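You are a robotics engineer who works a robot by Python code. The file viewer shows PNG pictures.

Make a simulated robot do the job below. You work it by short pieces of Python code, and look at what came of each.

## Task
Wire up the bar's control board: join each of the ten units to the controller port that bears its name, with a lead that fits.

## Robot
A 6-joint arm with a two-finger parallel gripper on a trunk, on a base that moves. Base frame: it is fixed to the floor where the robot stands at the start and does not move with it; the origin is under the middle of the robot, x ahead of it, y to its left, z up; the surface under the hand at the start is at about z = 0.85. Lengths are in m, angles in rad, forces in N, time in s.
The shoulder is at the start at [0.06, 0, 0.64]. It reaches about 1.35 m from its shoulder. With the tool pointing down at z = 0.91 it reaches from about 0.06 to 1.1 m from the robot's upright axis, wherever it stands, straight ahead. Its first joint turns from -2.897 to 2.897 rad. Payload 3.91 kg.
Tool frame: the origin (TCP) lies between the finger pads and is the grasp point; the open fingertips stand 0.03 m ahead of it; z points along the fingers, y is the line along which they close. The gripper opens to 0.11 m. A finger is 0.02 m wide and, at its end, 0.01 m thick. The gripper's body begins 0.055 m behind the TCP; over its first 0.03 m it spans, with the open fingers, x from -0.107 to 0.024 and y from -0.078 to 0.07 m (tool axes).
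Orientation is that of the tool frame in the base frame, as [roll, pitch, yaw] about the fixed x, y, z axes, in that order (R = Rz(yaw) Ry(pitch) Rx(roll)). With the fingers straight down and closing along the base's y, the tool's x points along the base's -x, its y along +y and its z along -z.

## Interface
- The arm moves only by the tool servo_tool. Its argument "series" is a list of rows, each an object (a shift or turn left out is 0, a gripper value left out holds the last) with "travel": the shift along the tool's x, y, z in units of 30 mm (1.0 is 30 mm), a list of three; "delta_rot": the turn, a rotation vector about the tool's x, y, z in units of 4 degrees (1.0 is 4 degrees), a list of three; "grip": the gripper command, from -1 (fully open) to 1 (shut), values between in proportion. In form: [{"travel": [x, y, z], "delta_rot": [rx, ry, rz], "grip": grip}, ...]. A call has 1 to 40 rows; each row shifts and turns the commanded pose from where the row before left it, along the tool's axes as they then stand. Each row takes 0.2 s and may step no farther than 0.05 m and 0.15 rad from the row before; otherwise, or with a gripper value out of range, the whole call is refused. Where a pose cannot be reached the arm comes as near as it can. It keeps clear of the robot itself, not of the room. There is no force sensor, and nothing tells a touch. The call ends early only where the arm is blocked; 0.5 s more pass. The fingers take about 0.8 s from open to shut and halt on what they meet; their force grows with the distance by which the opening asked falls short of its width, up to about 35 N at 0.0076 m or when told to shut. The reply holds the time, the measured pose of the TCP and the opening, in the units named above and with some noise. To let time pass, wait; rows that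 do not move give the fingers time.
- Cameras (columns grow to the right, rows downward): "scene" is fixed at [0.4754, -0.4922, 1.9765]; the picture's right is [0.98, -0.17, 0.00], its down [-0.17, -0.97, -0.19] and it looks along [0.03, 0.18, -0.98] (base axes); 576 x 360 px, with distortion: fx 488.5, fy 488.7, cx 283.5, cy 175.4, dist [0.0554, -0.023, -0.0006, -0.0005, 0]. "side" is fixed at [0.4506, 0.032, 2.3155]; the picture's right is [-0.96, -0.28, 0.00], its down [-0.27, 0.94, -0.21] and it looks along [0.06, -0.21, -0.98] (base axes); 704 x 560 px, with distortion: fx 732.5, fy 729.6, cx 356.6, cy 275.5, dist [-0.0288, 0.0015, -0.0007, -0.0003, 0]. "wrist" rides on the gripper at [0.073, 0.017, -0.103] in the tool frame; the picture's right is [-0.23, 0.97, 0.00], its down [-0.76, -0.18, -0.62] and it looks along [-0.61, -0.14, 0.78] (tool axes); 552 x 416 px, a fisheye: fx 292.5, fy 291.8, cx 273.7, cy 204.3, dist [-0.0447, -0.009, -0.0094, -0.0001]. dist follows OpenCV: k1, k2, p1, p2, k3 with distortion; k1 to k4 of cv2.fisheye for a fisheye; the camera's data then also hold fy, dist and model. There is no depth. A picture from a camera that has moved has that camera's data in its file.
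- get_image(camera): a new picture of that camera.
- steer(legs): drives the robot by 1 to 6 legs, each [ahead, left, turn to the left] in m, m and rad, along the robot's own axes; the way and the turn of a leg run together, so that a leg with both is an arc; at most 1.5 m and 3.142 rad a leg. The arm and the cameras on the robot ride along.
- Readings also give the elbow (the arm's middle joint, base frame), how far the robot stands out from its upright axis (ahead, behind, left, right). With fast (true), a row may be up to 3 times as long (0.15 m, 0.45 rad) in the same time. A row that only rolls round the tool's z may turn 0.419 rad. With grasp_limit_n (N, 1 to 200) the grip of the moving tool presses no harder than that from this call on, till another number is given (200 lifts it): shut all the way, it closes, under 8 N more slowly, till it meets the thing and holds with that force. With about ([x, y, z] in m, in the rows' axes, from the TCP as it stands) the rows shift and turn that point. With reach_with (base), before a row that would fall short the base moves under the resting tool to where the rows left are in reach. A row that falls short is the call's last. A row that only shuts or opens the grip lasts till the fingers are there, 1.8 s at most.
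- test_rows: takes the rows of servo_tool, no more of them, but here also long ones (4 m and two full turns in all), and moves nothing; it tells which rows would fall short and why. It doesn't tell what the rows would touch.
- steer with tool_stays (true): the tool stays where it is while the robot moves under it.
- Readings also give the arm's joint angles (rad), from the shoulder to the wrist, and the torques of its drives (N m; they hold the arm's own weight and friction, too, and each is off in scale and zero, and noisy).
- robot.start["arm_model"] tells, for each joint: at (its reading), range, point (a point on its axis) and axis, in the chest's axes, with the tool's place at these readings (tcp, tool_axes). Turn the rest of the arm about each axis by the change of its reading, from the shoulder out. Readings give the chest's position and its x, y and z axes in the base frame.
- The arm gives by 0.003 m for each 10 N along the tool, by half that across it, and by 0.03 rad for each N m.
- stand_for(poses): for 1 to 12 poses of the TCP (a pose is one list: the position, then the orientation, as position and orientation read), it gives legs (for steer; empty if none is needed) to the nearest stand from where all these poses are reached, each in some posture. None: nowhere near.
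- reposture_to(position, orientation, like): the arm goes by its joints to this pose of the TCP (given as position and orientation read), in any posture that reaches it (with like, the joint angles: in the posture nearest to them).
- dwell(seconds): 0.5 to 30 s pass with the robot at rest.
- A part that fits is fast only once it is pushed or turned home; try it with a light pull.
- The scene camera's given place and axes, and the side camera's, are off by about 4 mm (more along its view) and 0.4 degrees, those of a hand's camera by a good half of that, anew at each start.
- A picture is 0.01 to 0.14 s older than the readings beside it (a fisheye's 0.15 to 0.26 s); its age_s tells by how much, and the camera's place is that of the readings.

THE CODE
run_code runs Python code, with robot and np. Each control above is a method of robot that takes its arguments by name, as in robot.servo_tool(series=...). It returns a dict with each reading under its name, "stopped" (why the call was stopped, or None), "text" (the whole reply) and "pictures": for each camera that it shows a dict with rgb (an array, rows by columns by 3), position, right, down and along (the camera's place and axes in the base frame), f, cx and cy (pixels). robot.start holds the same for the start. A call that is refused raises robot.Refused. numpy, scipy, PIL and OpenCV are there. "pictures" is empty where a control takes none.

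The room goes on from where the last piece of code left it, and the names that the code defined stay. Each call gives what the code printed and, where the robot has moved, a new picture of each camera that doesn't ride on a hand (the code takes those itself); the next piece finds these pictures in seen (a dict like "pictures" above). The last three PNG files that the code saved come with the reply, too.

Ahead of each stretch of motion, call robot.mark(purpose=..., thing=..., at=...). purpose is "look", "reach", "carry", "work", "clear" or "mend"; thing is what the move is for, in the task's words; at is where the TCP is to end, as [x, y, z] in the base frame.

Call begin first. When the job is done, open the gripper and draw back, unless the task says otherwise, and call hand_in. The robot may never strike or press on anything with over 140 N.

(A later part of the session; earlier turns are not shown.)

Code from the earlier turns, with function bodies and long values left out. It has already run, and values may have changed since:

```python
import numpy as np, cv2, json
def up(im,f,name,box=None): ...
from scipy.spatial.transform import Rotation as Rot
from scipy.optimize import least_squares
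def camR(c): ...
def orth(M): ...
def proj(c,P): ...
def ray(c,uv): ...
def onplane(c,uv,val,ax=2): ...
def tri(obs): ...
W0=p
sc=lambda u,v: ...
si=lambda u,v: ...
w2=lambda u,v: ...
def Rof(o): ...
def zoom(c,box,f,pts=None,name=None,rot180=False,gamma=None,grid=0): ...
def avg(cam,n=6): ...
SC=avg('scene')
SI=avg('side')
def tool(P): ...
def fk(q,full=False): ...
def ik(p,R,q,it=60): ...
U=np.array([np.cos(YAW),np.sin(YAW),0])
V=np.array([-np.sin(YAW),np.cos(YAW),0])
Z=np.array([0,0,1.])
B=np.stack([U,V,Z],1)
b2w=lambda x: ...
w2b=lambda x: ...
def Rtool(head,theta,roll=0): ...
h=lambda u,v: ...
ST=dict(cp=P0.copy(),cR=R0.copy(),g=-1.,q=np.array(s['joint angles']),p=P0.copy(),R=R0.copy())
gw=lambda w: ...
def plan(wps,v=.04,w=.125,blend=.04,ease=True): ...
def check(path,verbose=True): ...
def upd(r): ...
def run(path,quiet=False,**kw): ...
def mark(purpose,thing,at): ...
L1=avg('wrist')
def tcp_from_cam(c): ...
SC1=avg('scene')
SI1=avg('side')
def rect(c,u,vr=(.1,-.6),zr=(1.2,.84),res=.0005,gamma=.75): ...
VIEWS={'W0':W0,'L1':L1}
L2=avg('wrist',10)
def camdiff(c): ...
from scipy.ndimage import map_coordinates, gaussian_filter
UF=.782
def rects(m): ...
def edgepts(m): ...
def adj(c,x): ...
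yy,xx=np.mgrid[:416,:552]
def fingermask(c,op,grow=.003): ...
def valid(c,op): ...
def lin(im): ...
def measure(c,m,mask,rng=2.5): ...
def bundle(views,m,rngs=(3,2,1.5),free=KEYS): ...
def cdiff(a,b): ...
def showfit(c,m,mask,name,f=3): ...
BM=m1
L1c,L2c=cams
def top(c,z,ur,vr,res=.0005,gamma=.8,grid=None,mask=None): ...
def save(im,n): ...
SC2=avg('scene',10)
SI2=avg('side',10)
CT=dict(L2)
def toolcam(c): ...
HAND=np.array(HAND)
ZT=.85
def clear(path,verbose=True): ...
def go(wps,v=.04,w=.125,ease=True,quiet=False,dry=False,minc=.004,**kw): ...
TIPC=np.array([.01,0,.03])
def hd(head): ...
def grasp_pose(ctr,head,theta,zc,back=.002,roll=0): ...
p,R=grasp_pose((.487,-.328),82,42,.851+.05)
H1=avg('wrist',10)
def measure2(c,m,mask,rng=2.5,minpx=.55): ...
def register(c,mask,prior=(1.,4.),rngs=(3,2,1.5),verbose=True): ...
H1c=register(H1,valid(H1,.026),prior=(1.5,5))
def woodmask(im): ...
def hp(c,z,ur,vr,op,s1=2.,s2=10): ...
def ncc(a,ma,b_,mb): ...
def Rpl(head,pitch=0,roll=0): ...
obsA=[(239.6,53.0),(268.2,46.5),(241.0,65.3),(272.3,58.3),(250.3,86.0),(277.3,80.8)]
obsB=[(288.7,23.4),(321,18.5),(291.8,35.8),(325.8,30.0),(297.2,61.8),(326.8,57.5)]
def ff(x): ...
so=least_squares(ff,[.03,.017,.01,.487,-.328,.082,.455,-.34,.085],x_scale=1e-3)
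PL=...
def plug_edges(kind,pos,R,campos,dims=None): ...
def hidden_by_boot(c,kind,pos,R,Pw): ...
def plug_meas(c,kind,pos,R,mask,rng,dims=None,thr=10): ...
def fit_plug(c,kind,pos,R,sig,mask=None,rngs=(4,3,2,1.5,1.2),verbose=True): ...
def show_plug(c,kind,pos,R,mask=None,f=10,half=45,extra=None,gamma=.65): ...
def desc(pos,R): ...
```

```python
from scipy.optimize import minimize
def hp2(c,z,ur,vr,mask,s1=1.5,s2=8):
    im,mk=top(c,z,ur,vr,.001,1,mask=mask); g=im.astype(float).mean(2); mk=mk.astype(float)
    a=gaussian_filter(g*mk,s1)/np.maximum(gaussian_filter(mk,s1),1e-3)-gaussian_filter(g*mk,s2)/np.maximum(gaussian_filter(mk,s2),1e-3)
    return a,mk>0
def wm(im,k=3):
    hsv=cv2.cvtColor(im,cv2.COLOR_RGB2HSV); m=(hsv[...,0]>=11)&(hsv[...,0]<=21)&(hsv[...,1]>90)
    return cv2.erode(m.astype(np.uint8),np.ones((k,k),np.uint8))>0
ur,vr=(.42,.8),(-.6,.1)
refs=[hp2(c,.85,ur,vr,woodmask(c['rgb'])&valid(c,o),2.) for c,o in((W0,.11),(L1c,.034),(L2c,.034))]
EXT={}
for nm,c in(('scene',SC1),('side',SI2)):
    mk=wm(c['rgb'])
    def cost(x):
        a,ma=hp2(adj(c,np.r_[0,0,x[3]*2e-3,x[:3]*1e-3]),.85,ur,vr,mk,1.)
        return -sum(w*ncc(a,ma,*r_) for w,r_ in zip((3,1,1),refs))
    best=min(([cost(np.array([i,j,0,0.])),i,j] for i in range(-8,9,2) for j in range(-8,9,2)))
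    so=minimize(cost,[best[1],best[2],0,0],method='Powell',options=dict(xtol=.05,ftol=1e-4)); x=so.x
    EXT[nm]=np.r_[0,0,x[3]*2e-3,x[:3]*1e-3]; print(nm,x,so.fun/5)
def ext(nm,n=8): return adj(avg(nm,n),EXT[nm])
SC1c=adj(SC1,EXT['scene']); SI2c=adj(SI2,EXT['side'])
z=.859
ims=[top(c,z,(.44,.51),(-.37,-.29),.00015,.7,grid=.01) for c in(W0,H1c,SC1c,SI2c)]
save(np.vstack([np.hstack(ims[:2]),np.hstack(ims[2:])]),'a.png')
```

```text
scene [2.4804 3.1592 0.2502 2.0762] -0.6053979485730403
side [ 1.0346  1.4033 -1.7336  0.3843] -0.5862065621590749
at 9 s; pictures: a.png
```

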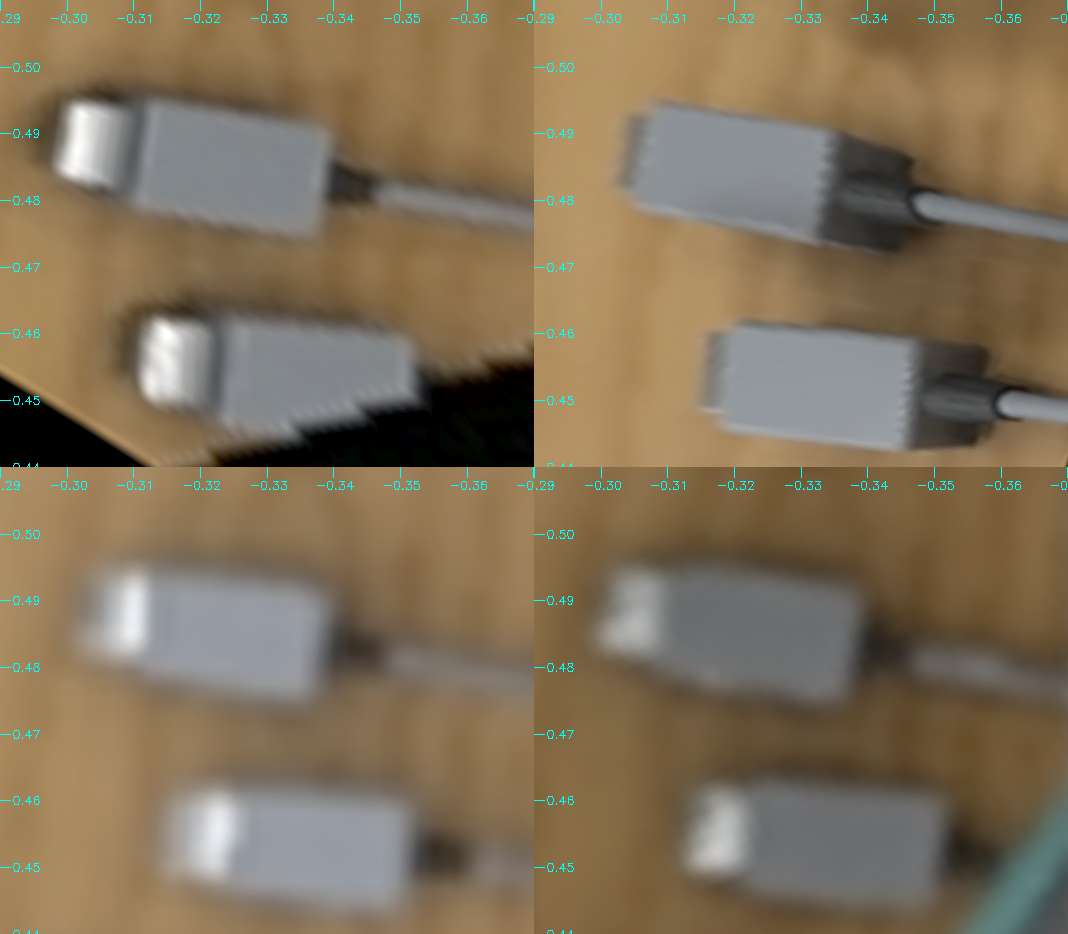

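```python
for ur,vr in(((.42,.56),(-.31,-.24)),((.56,.7),(-.29,-.22)),((.52,.7),(-.22,-.1)),((.5,.62),(-.44,-.35))):
  for nm,cb,mk in(('W0',W0,woodmask(W0['rgb'])&valid(W0,.11)),('scene',SC1c,wm(SC1c['rgb'])),('side',SI2c,wm(SI2c['rgb']))):
    zs=np.arange(.846,.8561,.00025)
    try:
        sc_=[ncc(*hp2(H1c,z,ur,vr,woodmask(H1['rgb'])&valid(H1,.026),1.5,6),*hp2(cb,z,ur,vr,mk,1.,6)) for z in zs]; print(ur,vr,nm,round(zs[np.argmax(sc_)],4),round(max(sc_),2))
    except Exception as e: print(e)
def joint_fit(kind,cams,init,dims0,rngs=(4,3,2,1.5,1.2)):
    x=np.r_[np.array(init,float),0,np.array(dims0,float)]  # u,v,z (mm), head, pitch, dims mm
    def un(y):
        d=dict(box=tuple(y[5:8]*1e-3)) if len(dims0)==3 else dict(L=y[5]*1e-3,r=y[6]*1e-3)
        return b2w(y[:3]*1e-3),Rpl(y[3],y[4]),d
    x0=x.copy()
    for rng in rngs:
        pos,R,d=un(x); ms=[plug_meas(c,kind,pos,R,None,rng,d)[1] for c in cams]; loc=[plug_edges(kind,pos,R,c['position'],d)[0] for c in cams]; d0=x[5:].copy()
        def f(y):
            pos,R,d=un(y); k=y[5:]/d0; k=k if len(k)==3 else k[[0,1,1]]; r=[]
            for c,me,P in zip(cams,ms,loc):
                e=((proj(c,pos+(P[me[:,0].astype(int)]*k)@R.T)-me[:,1:3])*me[:,3:5]).sum(1)/(.25*max(rng,1.4)); r.append(np.sign(e)*np.sqrt(np.log1p(e**2)))
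            return np.concatenate(r+[(y-x0)/3])
        so=least_squares(f,x); x=so.x
    print(kind,x.round(2),'med',np.median(np.abs(so.fun)).round(2)); return un(x)
res=[]
res.append(('grey',joint_fit('grey',[H1c,W0],(485,-324,856,81),(28,17,8.6))))
for kind,init in(('yellow',(533,-324,857,84)),('yellow',(568,-328,857,84)),('red',(602,-299,857,90)),('red',(638,-299,857,90))):
    res.append((kind,joint_fit(kind,[H1c,W0],init,(29,6.5))))
res.append(('blue',joint_fit('blue',[H1c,W0,L1c],(700,-312,857,84),(28,16,13))))
res.append(('red',joint_fit('red',[H1c,W0],(699,-191,857,-90),(29,6.5))))
rows=[[],[]]
for kind,(pos,R,d) in[res[i] for i in(0,1,3,5)]:
    PL[kind].update(d)
    for j,c in enumerate((H1c,W0)): rows[j].append(show_plug(c,kind,pos,R,f=6,half=32))
save(np.vstack([np.hstack(r_) for r_ in rows]),'a.png')
```

```text
(0.42, 0.56) (-0.31, -0.24) W0 0.8515 0.89
(0.42, 0.56) (-0.31, -0.24) scene 0.8522 0.85
(0.42, 0.56) (-0.31, -0.24) side 0.8517 0.81
(0.56, 0.7) (-0.29, -0.22) W0 0.851 0.69
(0.56, 0.7) (-0.29, -0.22) scene 0.8505 0.71
(0.56, 0.7) (-0.29, -0.22) side 0.8505 0.71
(0.52, 0.7) (-0.22, -0.1) W0 0.8505 0.72
(0.52, 0.7) (-0.22, -0.1) scene 0.8505 0.74
(0.52, 0.7) (-0.22, -0.1) side 0.8505 0.71
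(0.5, 0.62) (-0.44, -0.35) W0 0.8515 0.71
(0.5, 0.62) (-0.44, -0.35) scene 0.8517 0.65
(0.5, 0.62) (-0.44, -0.35) side 0.8515 0.56
grey [ 484.06 -322.41  854.79   81.27    1.61   28.31   16.     13.17] med 0.45
yellow [ 531.7  -320.71  857.49   82.95    0.92   27.67    6.01] med 0.67
yellow [ 567.92 -324.57  856.88   83.47    1.41   27.44    6.26] med 0.84
red [ 601.51 -294.85  856.34   90.87    1.55   27.32    6.08] med 0.52
red [ 637.34 -295.15  856.22   91.76    1.21   27.15    6.17] med 0.63
blue [ 699.03 -308.66  855.61   81.24    0.13   28.24   15.93   11.16] med 0.67
red [ 698.47 -188.96  857.79  -88.72    4.44   28.23    5.77] med 0.84
at 9 s; pictures: a.png
```

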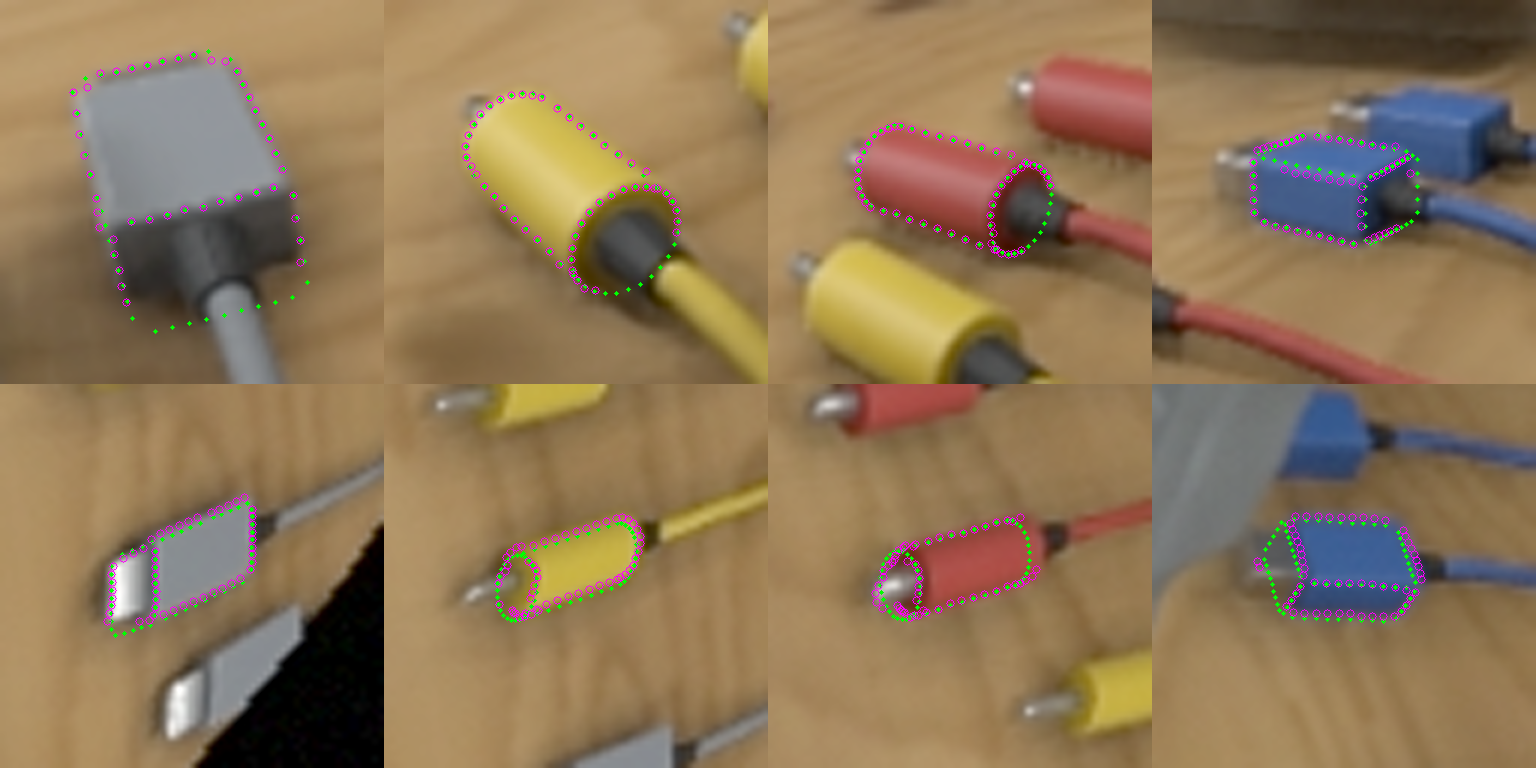

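```python
TU,TV=(.36,.82),(-.604,.11)
def hpm(c,mask,s1,s2=7,z=.85):
    im,mk=top(c,z,TU,TV,.001,1,mask=mask); g=np.log(im.astype(float).mean(2)+5); mk=mk.astype(float)
    w1=gaussian_filter(mk,s1); a=gaussian_filter(g*mk,s1)/np.maximum(w1,1e-3)-gaussian_filter(g*mk,s2)/np.maximum(gaussian_filter(mk,s2),1e-3)
    return a*(w1>.9),w1>.9
REFN=None
def addref(c,mask,s1,w):
    global REFN,REFW,REF,REFM
    a,m=hpm(c,mask,s1)
    if REFN is None: REFN=np.zeros_like(a); REFW=np.zeros_like(a)
    REFN+=a*m*w; REFW+=m*w; REF=REFN/np.maximum(REFW,1e-9); REFM=REFW>0
SC0c=adj(SC,EXT['scene']); SI0c=adj(SI,EXT['side']); SC2c=adj(SC2,EXT['scene']); SI1c=adj(SI1,EXT['side'])
for c in(SC0c,SC1c,SC2c,SI0c,SI1c,SI2c): addref(c,wm(c['rgb'],5),1.,1)
_us=np.arange(TU[1],TU[0],-.001); _vs=np.arange(TV[1],TV[0],-.001); _vv,_uu=np.meshgrid(_vs,_us); GRID=b2w(np.c_[_uu.ravel(),_vv.ravel(),np.full(_uu.size,.85)]).reshape(*_uu.shape,3)
def table_sys(c,mask):
    a,m=hpm(c,mask,1.6); m=m&REFM; m=cv2.erode(m.astype(np.uint8),np.ones((3,3),np.uint8))>0
    dv=GRID-c['position']; dist=np.linalg.norm(dv,axis=2); foot=dist/292*dist/np.abs(dv[...,2])
    m&=foot<.006; m[1::2]=False; m[:,1::2]=False
    if m.sum()<200: return None
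    gain=(a[m]*REF[m]).sum()/(REF[m]**2).sum(); gain=np.clip(gain,.7,1.6)
    gy,gx=np.gradient((a+gain*REF)/2); gW=-(gy[m][:,None]*U+gx[m][:,None]*V)   # per mm
    d=dv[m]; J=[]
    for k in range(6):
        e=np.eye(3)[k%3]; mv=np.tile(e,(len(d),1)) if k<3 else np.cross(e,d)
        mv=mv-d*(mv[:,2]/d[:,2])[:,None]; J.append(-(gW*mv).sum(1))
    J=np.array(J).T; r=a[m]-gain*REF[m]; sg=1.48*np.median(np.abs(r)); w=1/np.sqrt(1+(r/(1.5*sg))**2)/sg/4/np.maximum(1,foot[m]/.003)
    return J*w[:,None],r*w,ncc(a,m,REF,m)
def register(c,op,prior=(1.2,4.),table=True,board=True,verbose=True,extra_mask=None,its=(3,2.5,2,1.5,1.5,1.5)):
    x=np.zeros(7); Pw=b2w(edgepts(BM)[0]); mask=valid(c,op)
    if extra_mask is not None: mask=mask&~extra_mask
    wmk=woodmask(c['rgb'])&mask; info=''
    for rng in its:
        cc=adj(c,x[:6]*1e-3); sg=np.r_[[prior[0]]*3,[prior[1]]*3,.1]; Js=[np.diag(1/sg)]; rs=[x/sg]; info=''
        me=measure(cc,BM,mask,rng) if board else []
        if len(me)>10:
            f=lambda y:((proj(adj(c,y[:6]*1e-3),Pw[me[:,0].astype(int)])-me[:,1:3])*me[:,3:5]).sum(1)+y[6]
            e=f(x); J=np.array([(f(x+np.eye(7)[k]*.01)-e)/.01 for k in range(7)]).T
            s_=max(1.5*np.median(np.abs(e)),.12); w=1/np.sqrt(1+(e/(1.5*s_))**2)/.25; Js.append(J*w[:,None]); rs.append(e*w); info+='edges %d med %.3f '%(len(me),np.median(np.abs(e)))
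        t=table_sys(cc,wmk) if table else None
        if t: Js.append(np.c_[t[0],np.zeros(len(t[1]))]); rs.append(t[1]); info+='wood %d ncc %.2f '%(len(t[1]),t[2])
        J=np.vstack(Js); r=np.concatenate(rs); x=x-np.linalg.lstsq(J,r,rcond=None)[0]
    if verbose: print('reg',info,'dp',w2b(x[:3]).round(2),'dr',w2b(x[3:6]).round(1),'sd',np.sqrt(np.diag(np.linalg.inv(J.T@J)))[:6].round(2))
    return adj(c,x[:6]*1e-3)
def fingermask(c,op,grow=.0015):
    M=np.zeros((416,552),np.uint8)
    for sg in(1,-1):
        pts=np.array([(x,.0004+sg*(op/2+.0008+y),z) for z,th,hw in((.03,.01,.01),(0,.015,.011),(-.055,.018,.012)) for x in(-hw-grow,hw+grow) for y in(-grow,th+grow)])
        cv2.fillConvexPoly(M,cv2.convexHull(np.round(proj(CT,pts)).astype(np.int32)),1)
    return M
import re
src_min=.75
H1c=register(H1,.026); register(H1,.026,board=False); W0c=register(W0,.11,prior=(2,6)); register(L1,.034); register(L1,.034,table=False); register(L2,.034); register(L2,.034,table=False)
save(np.clip(128+REF*1500,0,255).astype(np.uint8),'a.png')
```

```text
reg edges 154 med 0.057 wood 11903 ncc 0.60  dp [ 1.34 -1.86 -1.25] dr [4.  0.4 3.5] sd [0.16 0.22 0.15 0.41 0.37 0.88]
reg wood 11830 ncc 0.62  dp [-0.42 -2.16 -0.78] dr [ 2.5 -2.6 -0.5] sd [0.26 0.22 0.17 0.61 0.5  0.95]
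reg wood 25587 ncc 0.92  dp [-0.5  -1.22 -0.23] dr [ 2.9 -1.1  2.1] sd [0.14 0.08 0.06 0.2  0.41 0.22]
reg edges 388 med 0.063 wood 6081 ncc 0.41  dp [ 1.49 -0.99 -1.13] dr [-1.2  1.2  0.2] sd [0.17 0.16 0.18 0.26 0.73 0.64]
reg edges 389 med 0.057  dp [ 1.34 -1.05 -1.04] dr [-0.7  1.2  0.5] sd [0.22 0.2  0.27 0.28 1.14 0.81]
reg edges 520 med 0.055 wood 3922 ncc 0.34  dp [-0.68  0.71 -0.31] dr [ 0.4 -0.7  0.5] sd [0.09 0.11 0.15 0.2  0.7  0.46]
reg edges 521 med 0.055  dp [-0.66  0.7  -0.35] dr [ 0.5 -0.8  0.6] sd [0.09 0.13 0.18 0.23 0.84 0.54]
at 9 s; pictures: a.png
```

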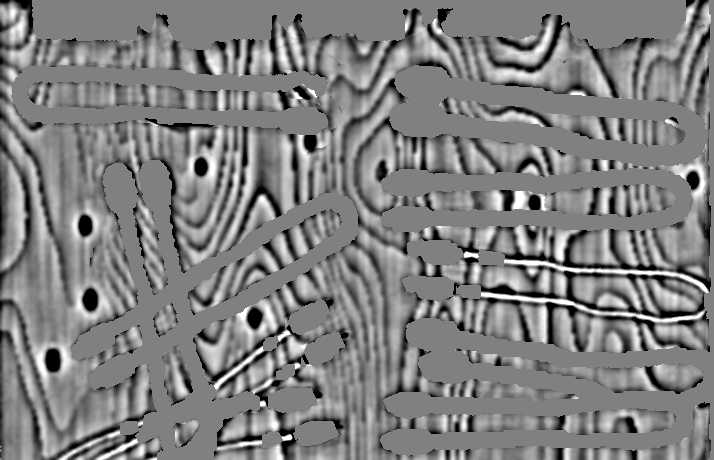

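```python
def wm(im,k=3):
    f=cv2.GaussianBlur(im.astype(np.float32),(0,0),.5)+1; gr=f[...,1]/f[...,0]; br=f[...,2]/f[...,0]
    g0=np.median(gr[(gr>.6)&(gr<.8)&(br<.5)&(br>.2)])
    m=(gr>g0-.14)&(gr<g0+.055)&(br<.56)&(f[...,0]>45)
    return cv2.erode(m.astype(np.uint8),np.ones((k,k),np.uint8))>0
woodmask=lambda im:wm(im,7)
REFN=None
for c in(SC0c,SC1c,SC2c,SI0c,SI1c,SI2c): addref(c,wm(c['rgb'],4),1.,1)
W0c=register(W0,.11,prior=(2,6),board=False); H1c=register(H1,.026,board=False,prior=(2,5))
CAMp=np.array([.0729,.0169,-.1030]); CT['position']=CAMp.copy()
def fingermask(c,op,grow=.0015):
    M=np.zeros((416,552),np.uint8)
    for sg in(1,-1):
        pts=np.array([(x,sg*(op/2+.0008+y),z) for z,th,hw in((.03,.01,.01),(0,.015,.011),(-.055,.018,.012)) for x in(-hw-grow,hw+grow) for y in(-grow,th+grow)])
        cv2.fillConvexPoly(M,cv2.convexHull(np.round(proj(CT,pts)).astype(np.int32)),1)
    return M
camdiff(H1c)
def ff(x):
    L,W,H=x[:3]; r=[]
    for o,y in((obsA,x[3:6]),(obsB,x[6:9])):
        loc=np.array([(-L/2,-W/2,0),(-L/2,W/2,0),(-L/2,-W/2,H),(-L/2,W/2,H),(L/2,-W/2,H),(L/2,W/2,H)])
        r.append((proj(H1c,b2w([y[0],y[1],.85])+loc@Rpl(y[2]*1e3).T)-o).ravel())
    return np.concatenate(r)
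so=least_squares(ff,[.03,.017,.01,.487,-.328,.082,.455,-.34,.085],x_scale=1e-3); print(so.x*1e3)
res=[]
res.append(('grey',joint_fit('grey',[H1c,W0c],(484.5,-324,854.5,81),(28,16.4,8.6),rngs=(2,1.5,1.2))))
for kind,init in(('yellow',(531.7,-322,856,83)),('yellow',(568,-325.5,856,84)),('red',(601.5,-296,856,90)),('red',(637.3,-296,856,90))):
    res.append((kind,joint_fit(kind,[H1c,W0c],init,(28,6),rngs=(2,1.5,1.2))))
res.append(('blue',joint_fit('blue',[H1c,W0c,L1c],(699,-310,856,82),(28,16,12),rngs=(2,1.5,1.2))))
rows=[[],[]]
for kind,(pos,R,d) in[res[i] for i in(0,1,3,5)]:
    PL[kind].update(d)
    for j,c in enumerate((H1c,W0c)): rows[j].append(show_plug(c,kind,pos,R,f=6,half=32))
save(np.vstack([np.hstack(r_) for r_ in rows]),'a.png'); save(np.clip(128+REF*1500,0,255).astype(np.uint8),'b.png')
```

```text
reg wood 23255 ncc 0.94  dp [-0.49 -1.2  -0.25] dr [ 2.9 -1.2  2. ] sd [0.13 0.07 0.06 0.19 0.41 0.22]
reg wood 9876 ncc 0.69  dp [ 0.21 -1.85 -1.48] dr [ 4.8 -2.6 -1.5] sd [0.29 0.23 0.17 0.66 0.57 1.09]
cam-implied - cmd [-1.36  0.58  1.12] [ 7.2  0.7 -0.6] cam in measured tool [ 0.0746  0.0177 -0.1013]
[  27.1392   16.5612    8.4814  485.1961 -323.2955   79.6566  453.1091 -336.1523   82.7745]
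grey [ 485.05 -323.69  855.35   81.07    1.78   28.36   16.2     9.1 ] med 0.29
yellow [ 532.83 -322.14  856.41   82.71    0.66   28.08    6.  ] med 0.44
yellow [ 568.71 -326.32  856.37   82.61    1.13   28.16    6.02] med 0.44
red [ 601.74 -297.58  856.37   89.83    0.67   27.96    5.98] med 0.37
red [ 637.74 -297.49  856.21   90.03    0.15   28.03    5.92] med 0.46
blue [ 699.56 -309.72  855.74   82.08    0.91   27.98   16.31   10.37] med 0.82
at 9 s; pictures: a.png, b.png
```

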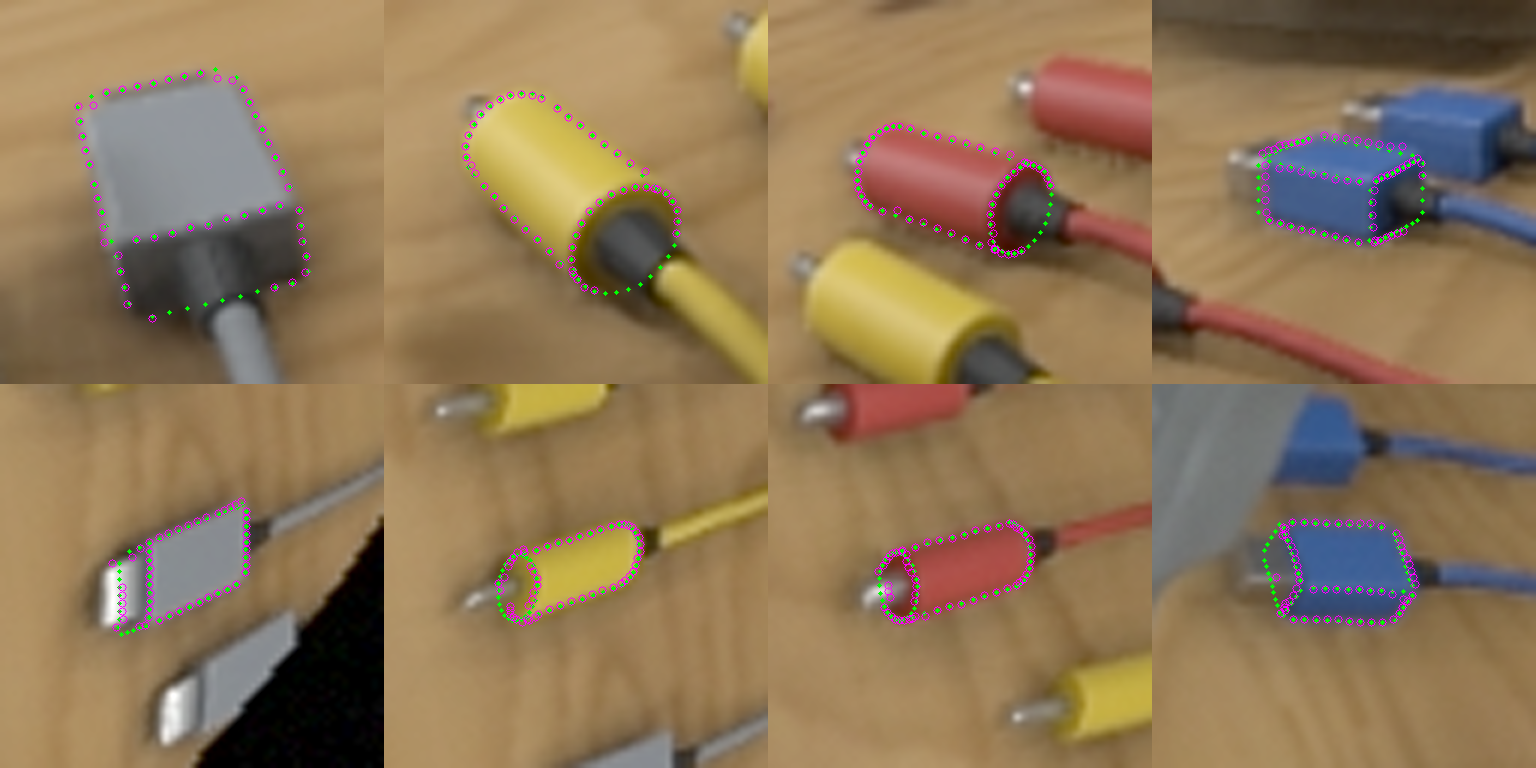

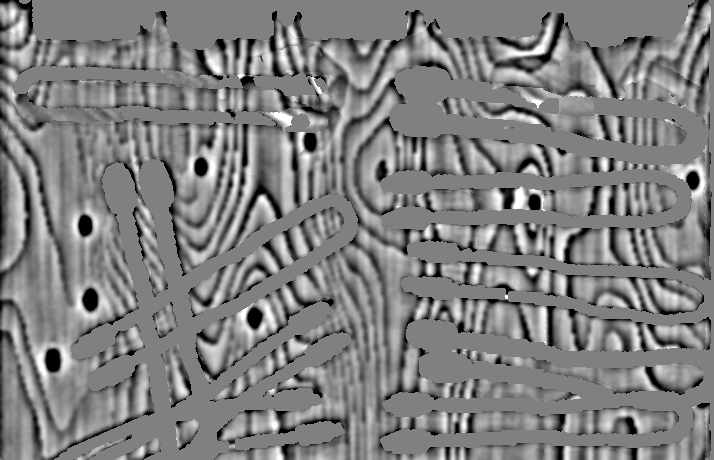

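```python
PL={'grey':dict(box=(.028,.016,.009)),'blue':dict(box=(.028,.016,.011)),'red':dict(r=.006,L=.028),'yellow':dict(r=.006,L=.028)}
def to_cmd(c,p,R):
    "goal (p,R) in the frame of the registered picture c -> commanded pose"
    pt,Rt=tcp_from_cam(c); return ST['cp']+(p-pt), R@Rt.T@ST['cR']
def in_tool(c,pos,R):
    pt,Rt=tcp_from_cam(c); return (pos-pt)@Rt, Rt.T@R
def hand_desc(pos,R):
    x=R[:,0]; return 'in hand: ctr %s  theta %.2f yaw %.2f'%((pos*1e3).round(2),np.degrees(np.arctan2(-x[0],x[2])),np.degrees(np.arcsin(x[1])))
def shut(g=1.,**kw):
    r=robot.servo_tool(series=[dict(grip=float(g))],**kw); upd(r); ST['g']=g; print('opening',r['opening'],'t',r['t'],r['stopped']); return r
ctr=np.array([.4851,-.3237])+.0015*np.array([np.sin(np.radians(81)),-np.cos(np.radians(81))])
pg,Rg=grasp_pose(ctr,80.8,42,.8512,back=.003)
pc,Rc=to_cmd(H1c,pg,Rg)
mark('reach','grey lead for CUP CAMERA, first plug',pc)
go([(pc+Z*.018,Rc,gw(.0225)),(pc,Rc,None,.015)])
G1=avg('wrist',8); G1c=register(G1,.0225,board=False,prior=(2,5)); camdiff(G1c)
pt,Rt=tcp_from_cam(G1c); print('corner',w2b(pt+Rt@TIPC),'goal',w2b(pg+Rg@TIPC))
pos,R=fit_plug(G1c,'grey',b2w([.4851,-.3237,.8546]),Rpl(81),(1.5,1.5,.5,.5,.5,1.5),fingermask(G1,.0225,.0003)==0,rngs=(2.5,2,1.5,1.2))
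print(desc(pos,R)); print(hand_desc(*in_tool(G1c,pos,R)))
save(show_plug(G1c,'grey',pos,R,fingermask(G1,.0225,.0003)==0,f=10,half=55),'a.png')
```

```text
rows 4 max dq 0.04 min|q6| 1.71 bad 0 q end [ 1.03  0.15  0.    1.89  0.59  1.71 -2.41]
clear wall 0.043 table 0.029 face 0.209 counter 0.471
t 10.9 tcp(b) [ 0.4828 -0.3438  0.8785] err mm [-2.1 -0.9  0.9] rot mrad [-0.7  0.1 -1.2] open 0.0223
reg wood 2922 ncc 0.37  dp [ 0.15 -0.11  0.47] dr [1.4 0.9 1.5] sd [0.7  0.58 0.39 2.51 2.77 3.76]
cam-implied - cmd [-2.56 -1.33  0.44] [2.8 2.3 1.9] cam in measured tool [ 0.0739  0.0168 -0.1029]
corner [ 0.4848 -0.3289  0.8505] goal [ 0.4861 -0.3269  0.8512]
plug fit n 47 med px 0.12 d [ 1.16  0.39 -0.16 -0.17 -0.32 -0.41] sd [0.71 0.1  0.17 0.38 0.21 0.34]
uvz [ 0.4849 -0.3225  0.8544] head 80.6 pitch 0.3 roll -0.2
in hand: ctr [ 2.77  0.94 32.03]  theta 42.58 yaw -0.35
at 11 s; pictures: scene, side, a.png
```

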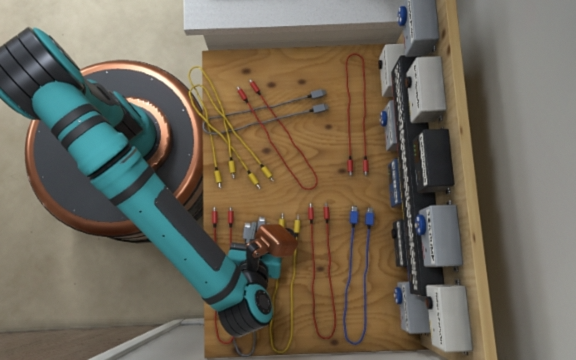

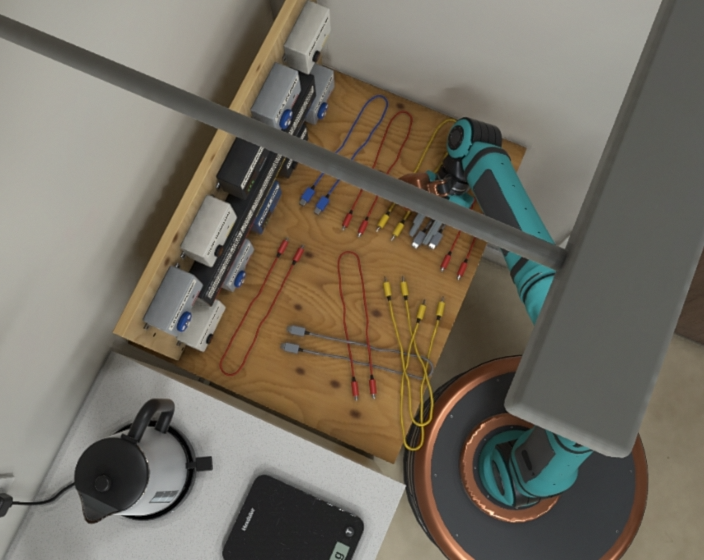

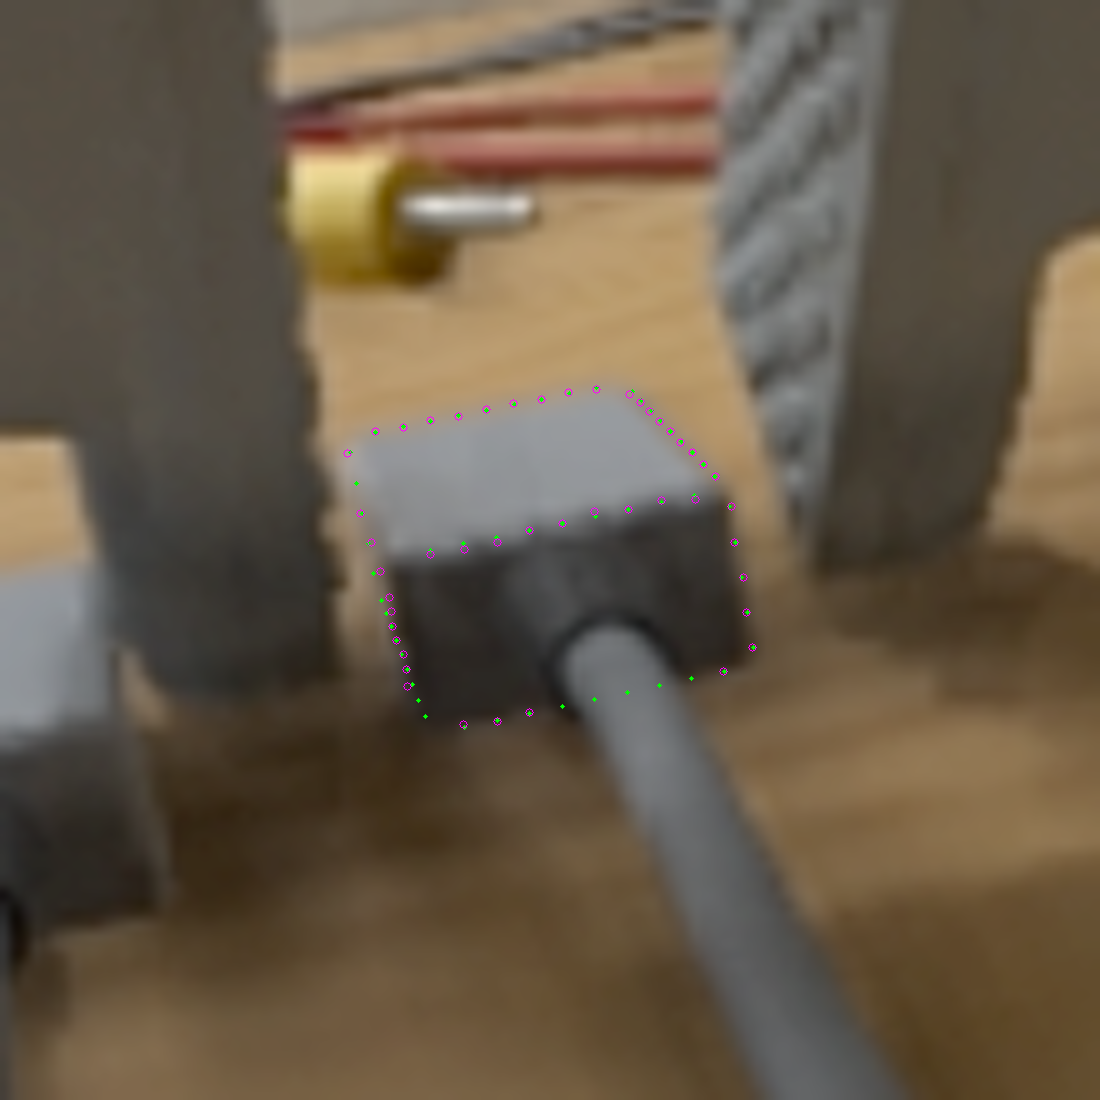

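```python
shut()
G2=avg('wrist',8); G2c=register(G2,.016,board=False,prior=(2,5),verbose=False)
HP,HR=in_tool(G1c,pos,R); HP[1]=0
def inhand(c,kind,HP,HR,sig=(1.5,.5,1,1.,1.5,1.),rngs=(2.5,2,1.5,1.2),verbose=True):
    tc=toolcam(c); w=PL[kind]['box'][1] if 'box' in PL[kind] else .012
    mk=fingermask(c,w-.0005,.0002)==0
    p_,R_=fit_plug(tc,kind,HP,HR,sig,mk,rngs,verbose)
    if verbose: print(hand_desc(p_,R_))
    return p_,R_,show_plug(tc,kind,p_,R_,mk,f=9,half=45)
HP,HR,im=inhand(G2,'grey',HP,HR); save(im,'a.png')
def portv(n):
    k=int(n[1:])-1
    return BM['vc']-k*BM['pc'] if n[0]=='C' else BM['vu']-k*BM['pu']
ZP={'C':.995,'L':.896,'U':1.1186}
def port(n): return np.array([UF,portv(n),ZP[n[0]]])
tiles=[]
for c,ns in((L2c,['C5','C6','C7','C9','C10','L3','L4','L5']),(L1c,['C1','C2','C3','C4','L1','L2','U1','U3'])):
    row=[]
    for n in ns:
        P=port(n); im=rect(c,UF,(P[1]+.012,P[1]-.01205),(P[2]+.012,P[2]-.01205),.0001,.6)[:241,:241]
        g=im.astype(float).mean(2); g=gaussian_filter(g,3); best=[]
        for dx in range(-14,15):
            for dy in range(-14,15):
                a=g[120+dy-60:120+dy+61,120+dx-90:120+dx+91] if n in('C9','C10','L3','L4','U3') else g[120+dy-50:120+dy+51,120+dx-50:120+dx+51]
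                best.append((np.std(a-a[::-1,::-1]),dx,dy))
        _,dx,dy=min(best); print(n,'dv %.1f dz %.1f mm'%(-dx/10,-dy/10))
        im=im.copy(); cv2.drawMarker(im,(120,120),(0,255,0),0,10); row.append(im[::1,::1])
    tiles.append(np.hstack(row))
save(np.vstack(tiles),'b.png')
```

```text
opening 0.0159 t 11.4 None
plug fit n 22 med px 0.10 d [-0.23  0.09  0.54  0.5  -0.56 -0.18] sd [1.22 0.16 0.29 0.67 0.26 0.67]
in hand: ctr [ 2.53  0.1  31.5 ]  theta 43.15 yaw -0.53
C5 dv 0.2 dz -0.1 mm
C6 dv 0.1 dz -0.1 mm
C7 dv 0.1 dz -0.2 mm
C9 dv -0.2 dz -0.1 mm
C10 dv -0.1 dz -0.1 mm
L3 dv 0.3 dz -0.2 mm
L4 dv 0.0 dz -0.3 mm
L5 dv -0.4 dz -0.3 mm
C1 dv -0.3 dz -0.2 mm
C2 dv -0.2 dz -0.1 mm
C3 dv -0.3 dz -0.3 mm
C4 dv -0.3 dz -0.2 mm
L1 dv 0.0 dz -0.3 mm
L2 dv -0.2 dz -0.4 mm
U1 dv 0.1 dz 0.0 mm
U3 dv 0.3 dz 0.1 mm
at 11 s; pictures: scene, side, a.png, b.png
```

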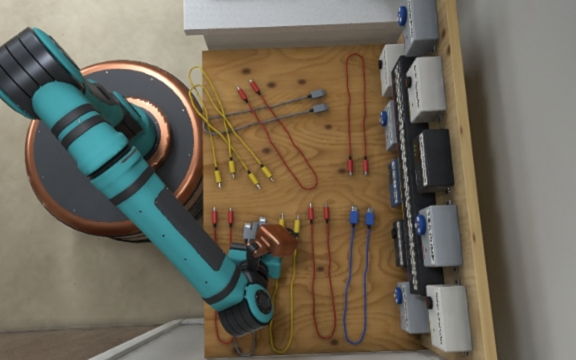

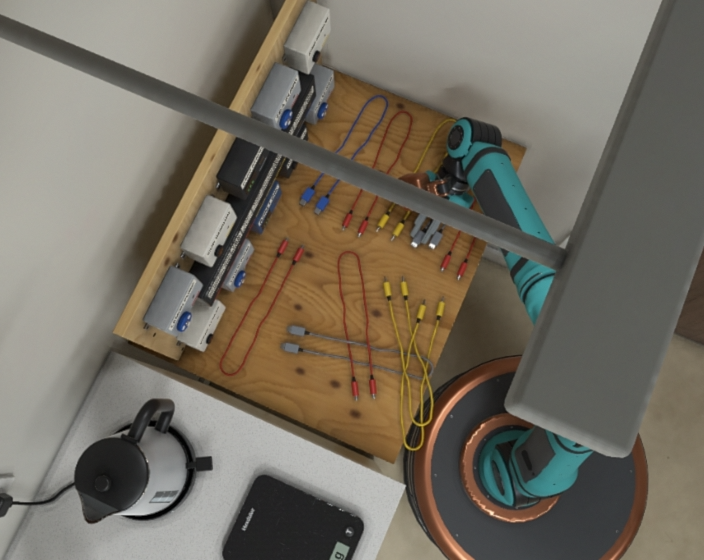

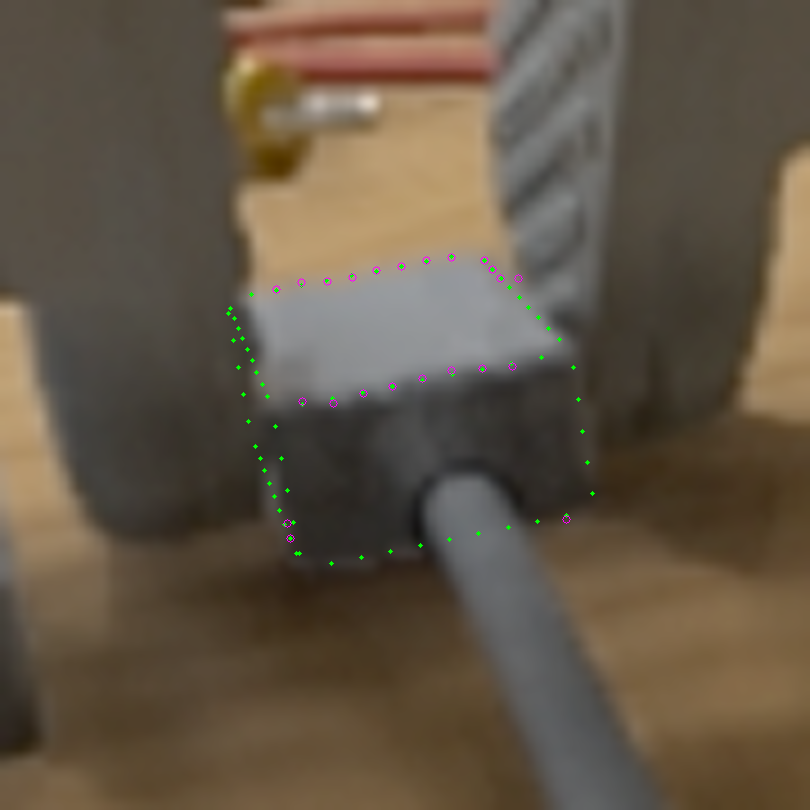

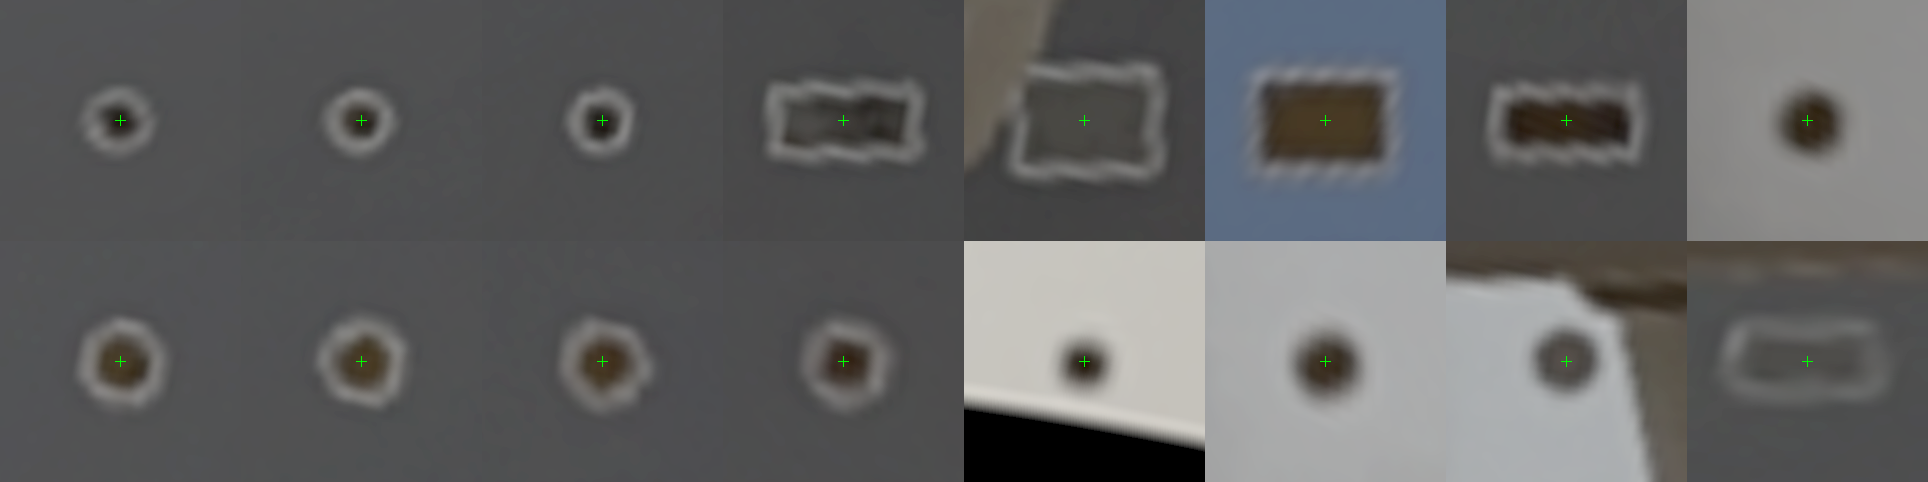

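```python
ZP={'C':.995,'L':.896,'U':1.1186}
NOSE={'grey':.012,'blue':.014,'red':.0095,'yellow':.014}
def tool_for(kind,n,gap,HP,HR,roll=0,dv=0,dz=0):
    Rp=Rpl(0,0,roll); ctr=b2w(port(n)+[-(gap+NOSE[kind]+.014),dv,dz]); R=Rp@HR.T; return ctr-R@HP,R
def status(kind,n,op,HP,HR,name='a.png',sig=(1.,.3,1,.7,1.5,.5),roll=0,nav=8,rngs=(2.5,2,1.5,1.2)):
    c=avg('wrist',nav); cc=register(c,op,prior=(1.5,5),table=False)
    HP,HR,im=inhand(c,kind,HP,HR,sig,rngs); pt,Rt=tcp_from_cam(cc)
    pos=pt+Rt@HP; R=Rt@HR; tip=w2b(pos+R[:,0]*(.014+NOSE[kind])); d=(tip-port(n))*1e3
    print('tip - port mm',d.round(2),'|',desc(pos,R)); camdiff(cc)
    full=cv2.resize(c['rgb'],None,fx=2,fy=2,interpolation=cv2.INTER_CUBIC); full=(255*(full/255.)**.8).astype(np.uint8)[::-1,::-1]
    save(np.hstack([full[:810],im[:810]]),name)
    return cc,HP,HR,d
p1,R1=tool_for('grey','L4',.010,HP,HR)
mark('carry','grey lead plug to the CUP CAMERA unit',p1)
p0,R0_=ST['cp'].copy(),ST['cR'].copy()
go([(p0+Z*.07,R0_,None),(b2w([.60,-.385,1.0]),Rtool(35,43),None),(p1-U*.05+Z*.03,R1,None),(p1-U*.025,R1,None,.025),(p1,R1,None,.015)])
cc,HP,HR,d=status('grey','L4',.016,HP,HR)
```

```text
rows 18 max dq 0.13 min|q6| 0.67 bad 0 q end [ 0.8   0.14  0.    1.81  0.82  0.67 -1.21]
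clear wall 0.043 table 0.041 face 0.040 counter 0.464
t 15.4 tcp(b) [ 0.7221 -0.3972  0.9218] err mm [-2.6 -0.4  2.4] rot mrad [-0.4 -0.3  5.5] open 0.0158
reg edges 200 med 0.050  dp [-1.83 -1.46 -0.37] dr [ 1.3  2.8 -0.4] sd [0.08 0.15 0.32 0.3  1.64 0.63]
plug fit n 21 med px 0.18 d [-0.55  0.06 -0.02  0.34 -0.63 -0.25] sd [0.83 0.16 0.23 0.6  0.34 0.46]
in hand: ctr [ 2.92  0.16 31.11]  theta 43.78 yaw -0.78
tip - port mm [-15.    -0.67   0.92] | uvz [ 0.741  -0.3973  0.8967] head 0.0 pitch 0.6 roll 0.3
cam-implied - cmd [-4.43 -0.82  0.69] [-0.9  0.7  4.8] cam in measured tool [ 0.0753  0.0166 -0.1032]
at 15 s; pictures: scene, side, a.png
```

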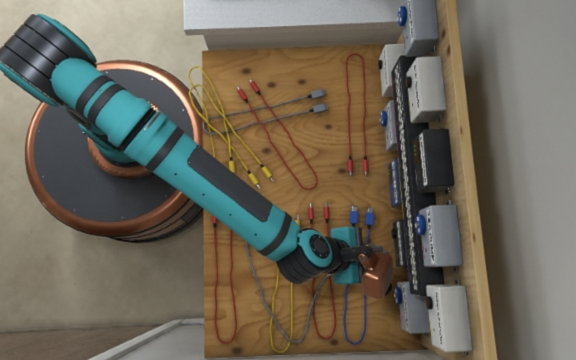

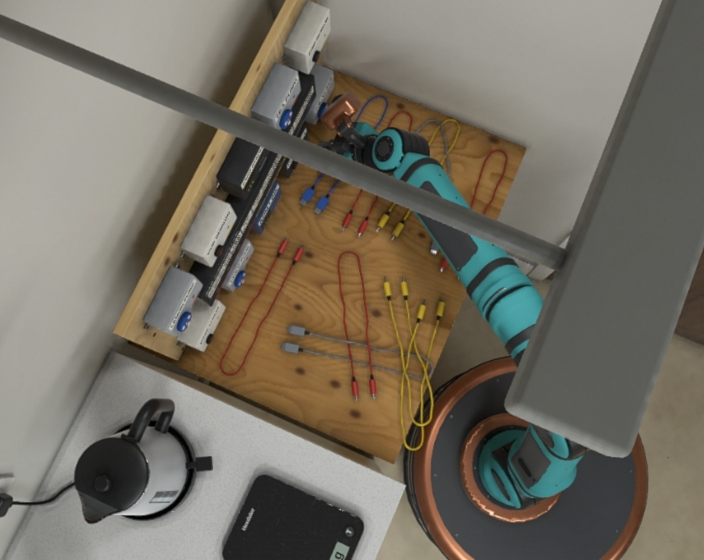

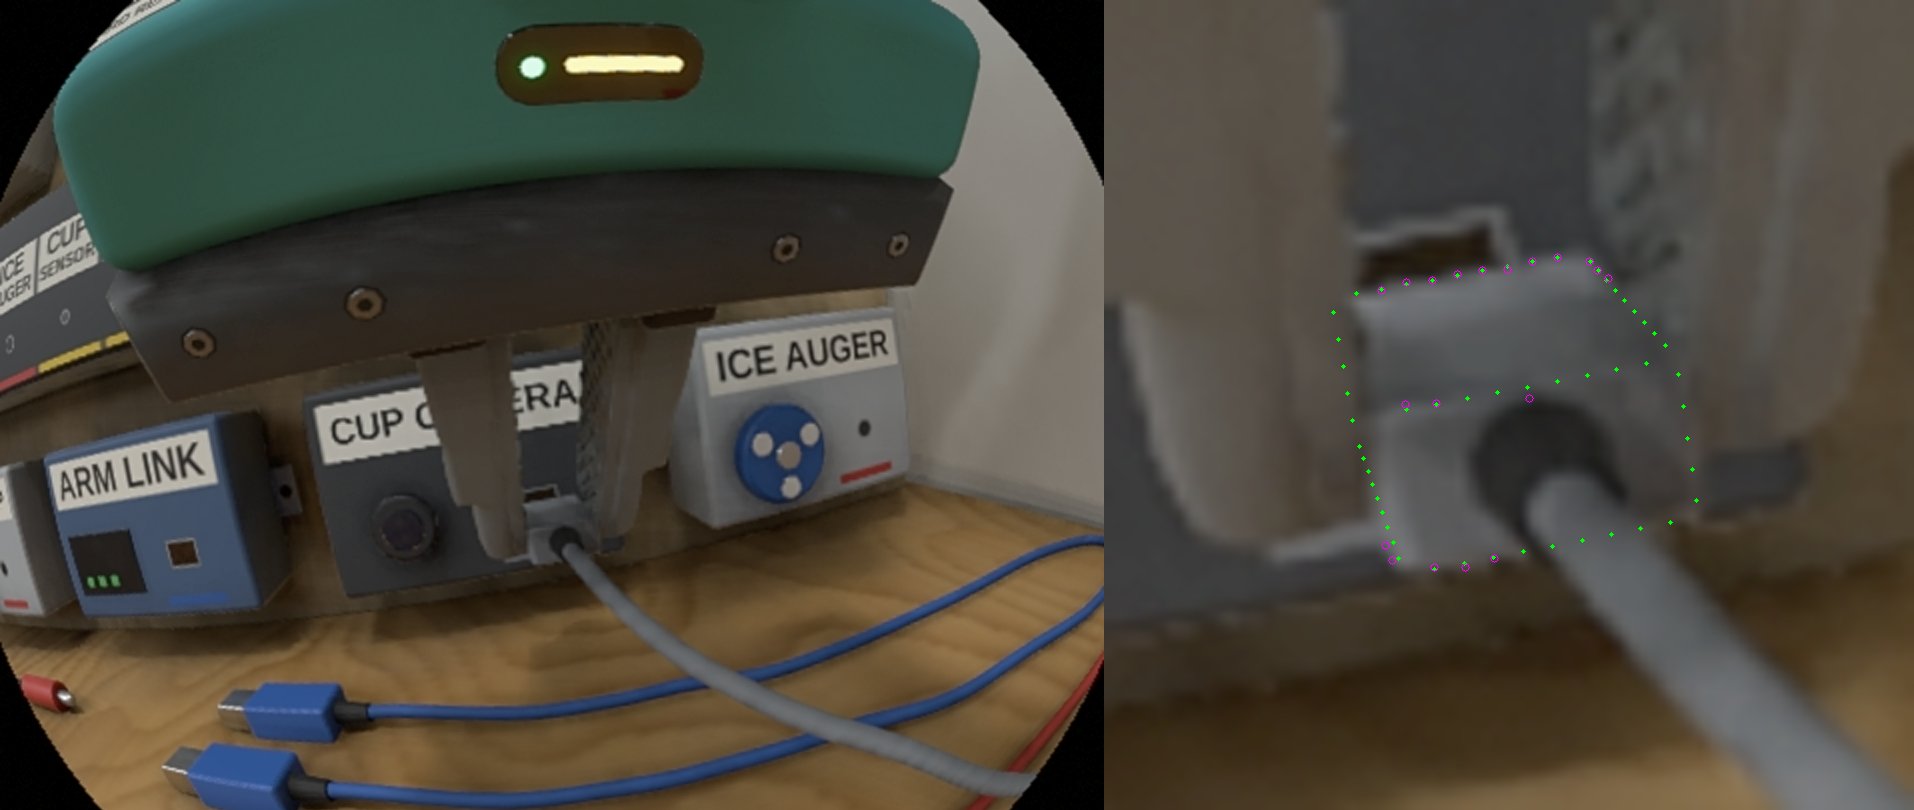

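```python
HR=Rot.from_rotvec([0,0,0]).as_matrix()@HR
def mkHR(theta,yaw=0,roll=0):
    t=np.radians(theta); x=np.array([-np.sin(t),0,np.cos(t)]); y=np.array([0,1.,0]); return np.stack([x,y,np.cross(x,y)],1)@Rot.from_euler('ZYX',[yaw,0,roll],degrees=True).as_matrix()
HP,HR,_=inhand(cc,'grey',np.array([.0026,0,.0315]),mkHR(43.),sig=(.7,.3,.7,.3,.3,.3))
p1,R1=tool_for('grey','L4',.002,HP,HR); pc,Rc=to_cmd(cc,p1,R1); print(w2b(pc-ST['cp'])*1e3)
mark('work','grey lead plug into the CUP CAMERA unit',pc+U*.014)
go([(pc,Rc,None,.008)])
cc,HP,HR,d=status('grey','L4',.016,HP,HR,sig=(.3,.3,.7,.3,.3,.3))
print(ST['r']['joint torques'])
```

```text
plug fit n 22 med px 0.23 d [-0.54 -0.    0.08  0.03 -0.27 -0.02] sd [0.6  0.14 0.17 0.29 0.23 0.28]
in hand: ctr [ 2.91 -0.   31.05]  theta 43.27 yaw -0.02
[13.0742  1.0147 -0.6734]
rows 4 max dq 0.01 min|q6| 0.65 bad 0 q end [ 0.79  0.16  0.    1.79  0.81  0.65 -1.17]
clear wall 0.118 table 0.072 face 0.028 counter 0.462
t 17.1 tcp(b) [ 0.7367 -0.3977  0.9201] err mm [-1.2 -1.9  1.4] rot mrad [-4.8 -0.7  1.9] open 0.0158
reg edges 184 med 0.055  dp [-0.85  0.05  0.37] dr [2.2 0.7 0. ] sd [0.08 0.17 0.3  0.27 1.69 0.75]
plug fit n 18 med px 0.28 d [-0.02 -0.04 -0.09 -0.    0.05 -0.04] sd [0.29 0.15 0.11 0.29 0.25 0.29]
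in hand: ctr [ 2.99 -0.04 31.1 ]  theta 43.22 yaw -0.06
tip - port mm [ 0.78  0.11 -0.01] | uvz [ 0.7568 -0.3964  0.896 ] head -0.2 pitch -0.0 roll -0.2
cam-implied - cmd [-1.65 -0.42  0.77] [-4.6  0.2  1.6] cam in measured tool [ 0.0736  0.0184 -0.103 ]
[0.6, -34.55, -0.32, -18.72, 0.46, -0.27, 0.07]
at 17 s; pictures: scene, side, a.png
```

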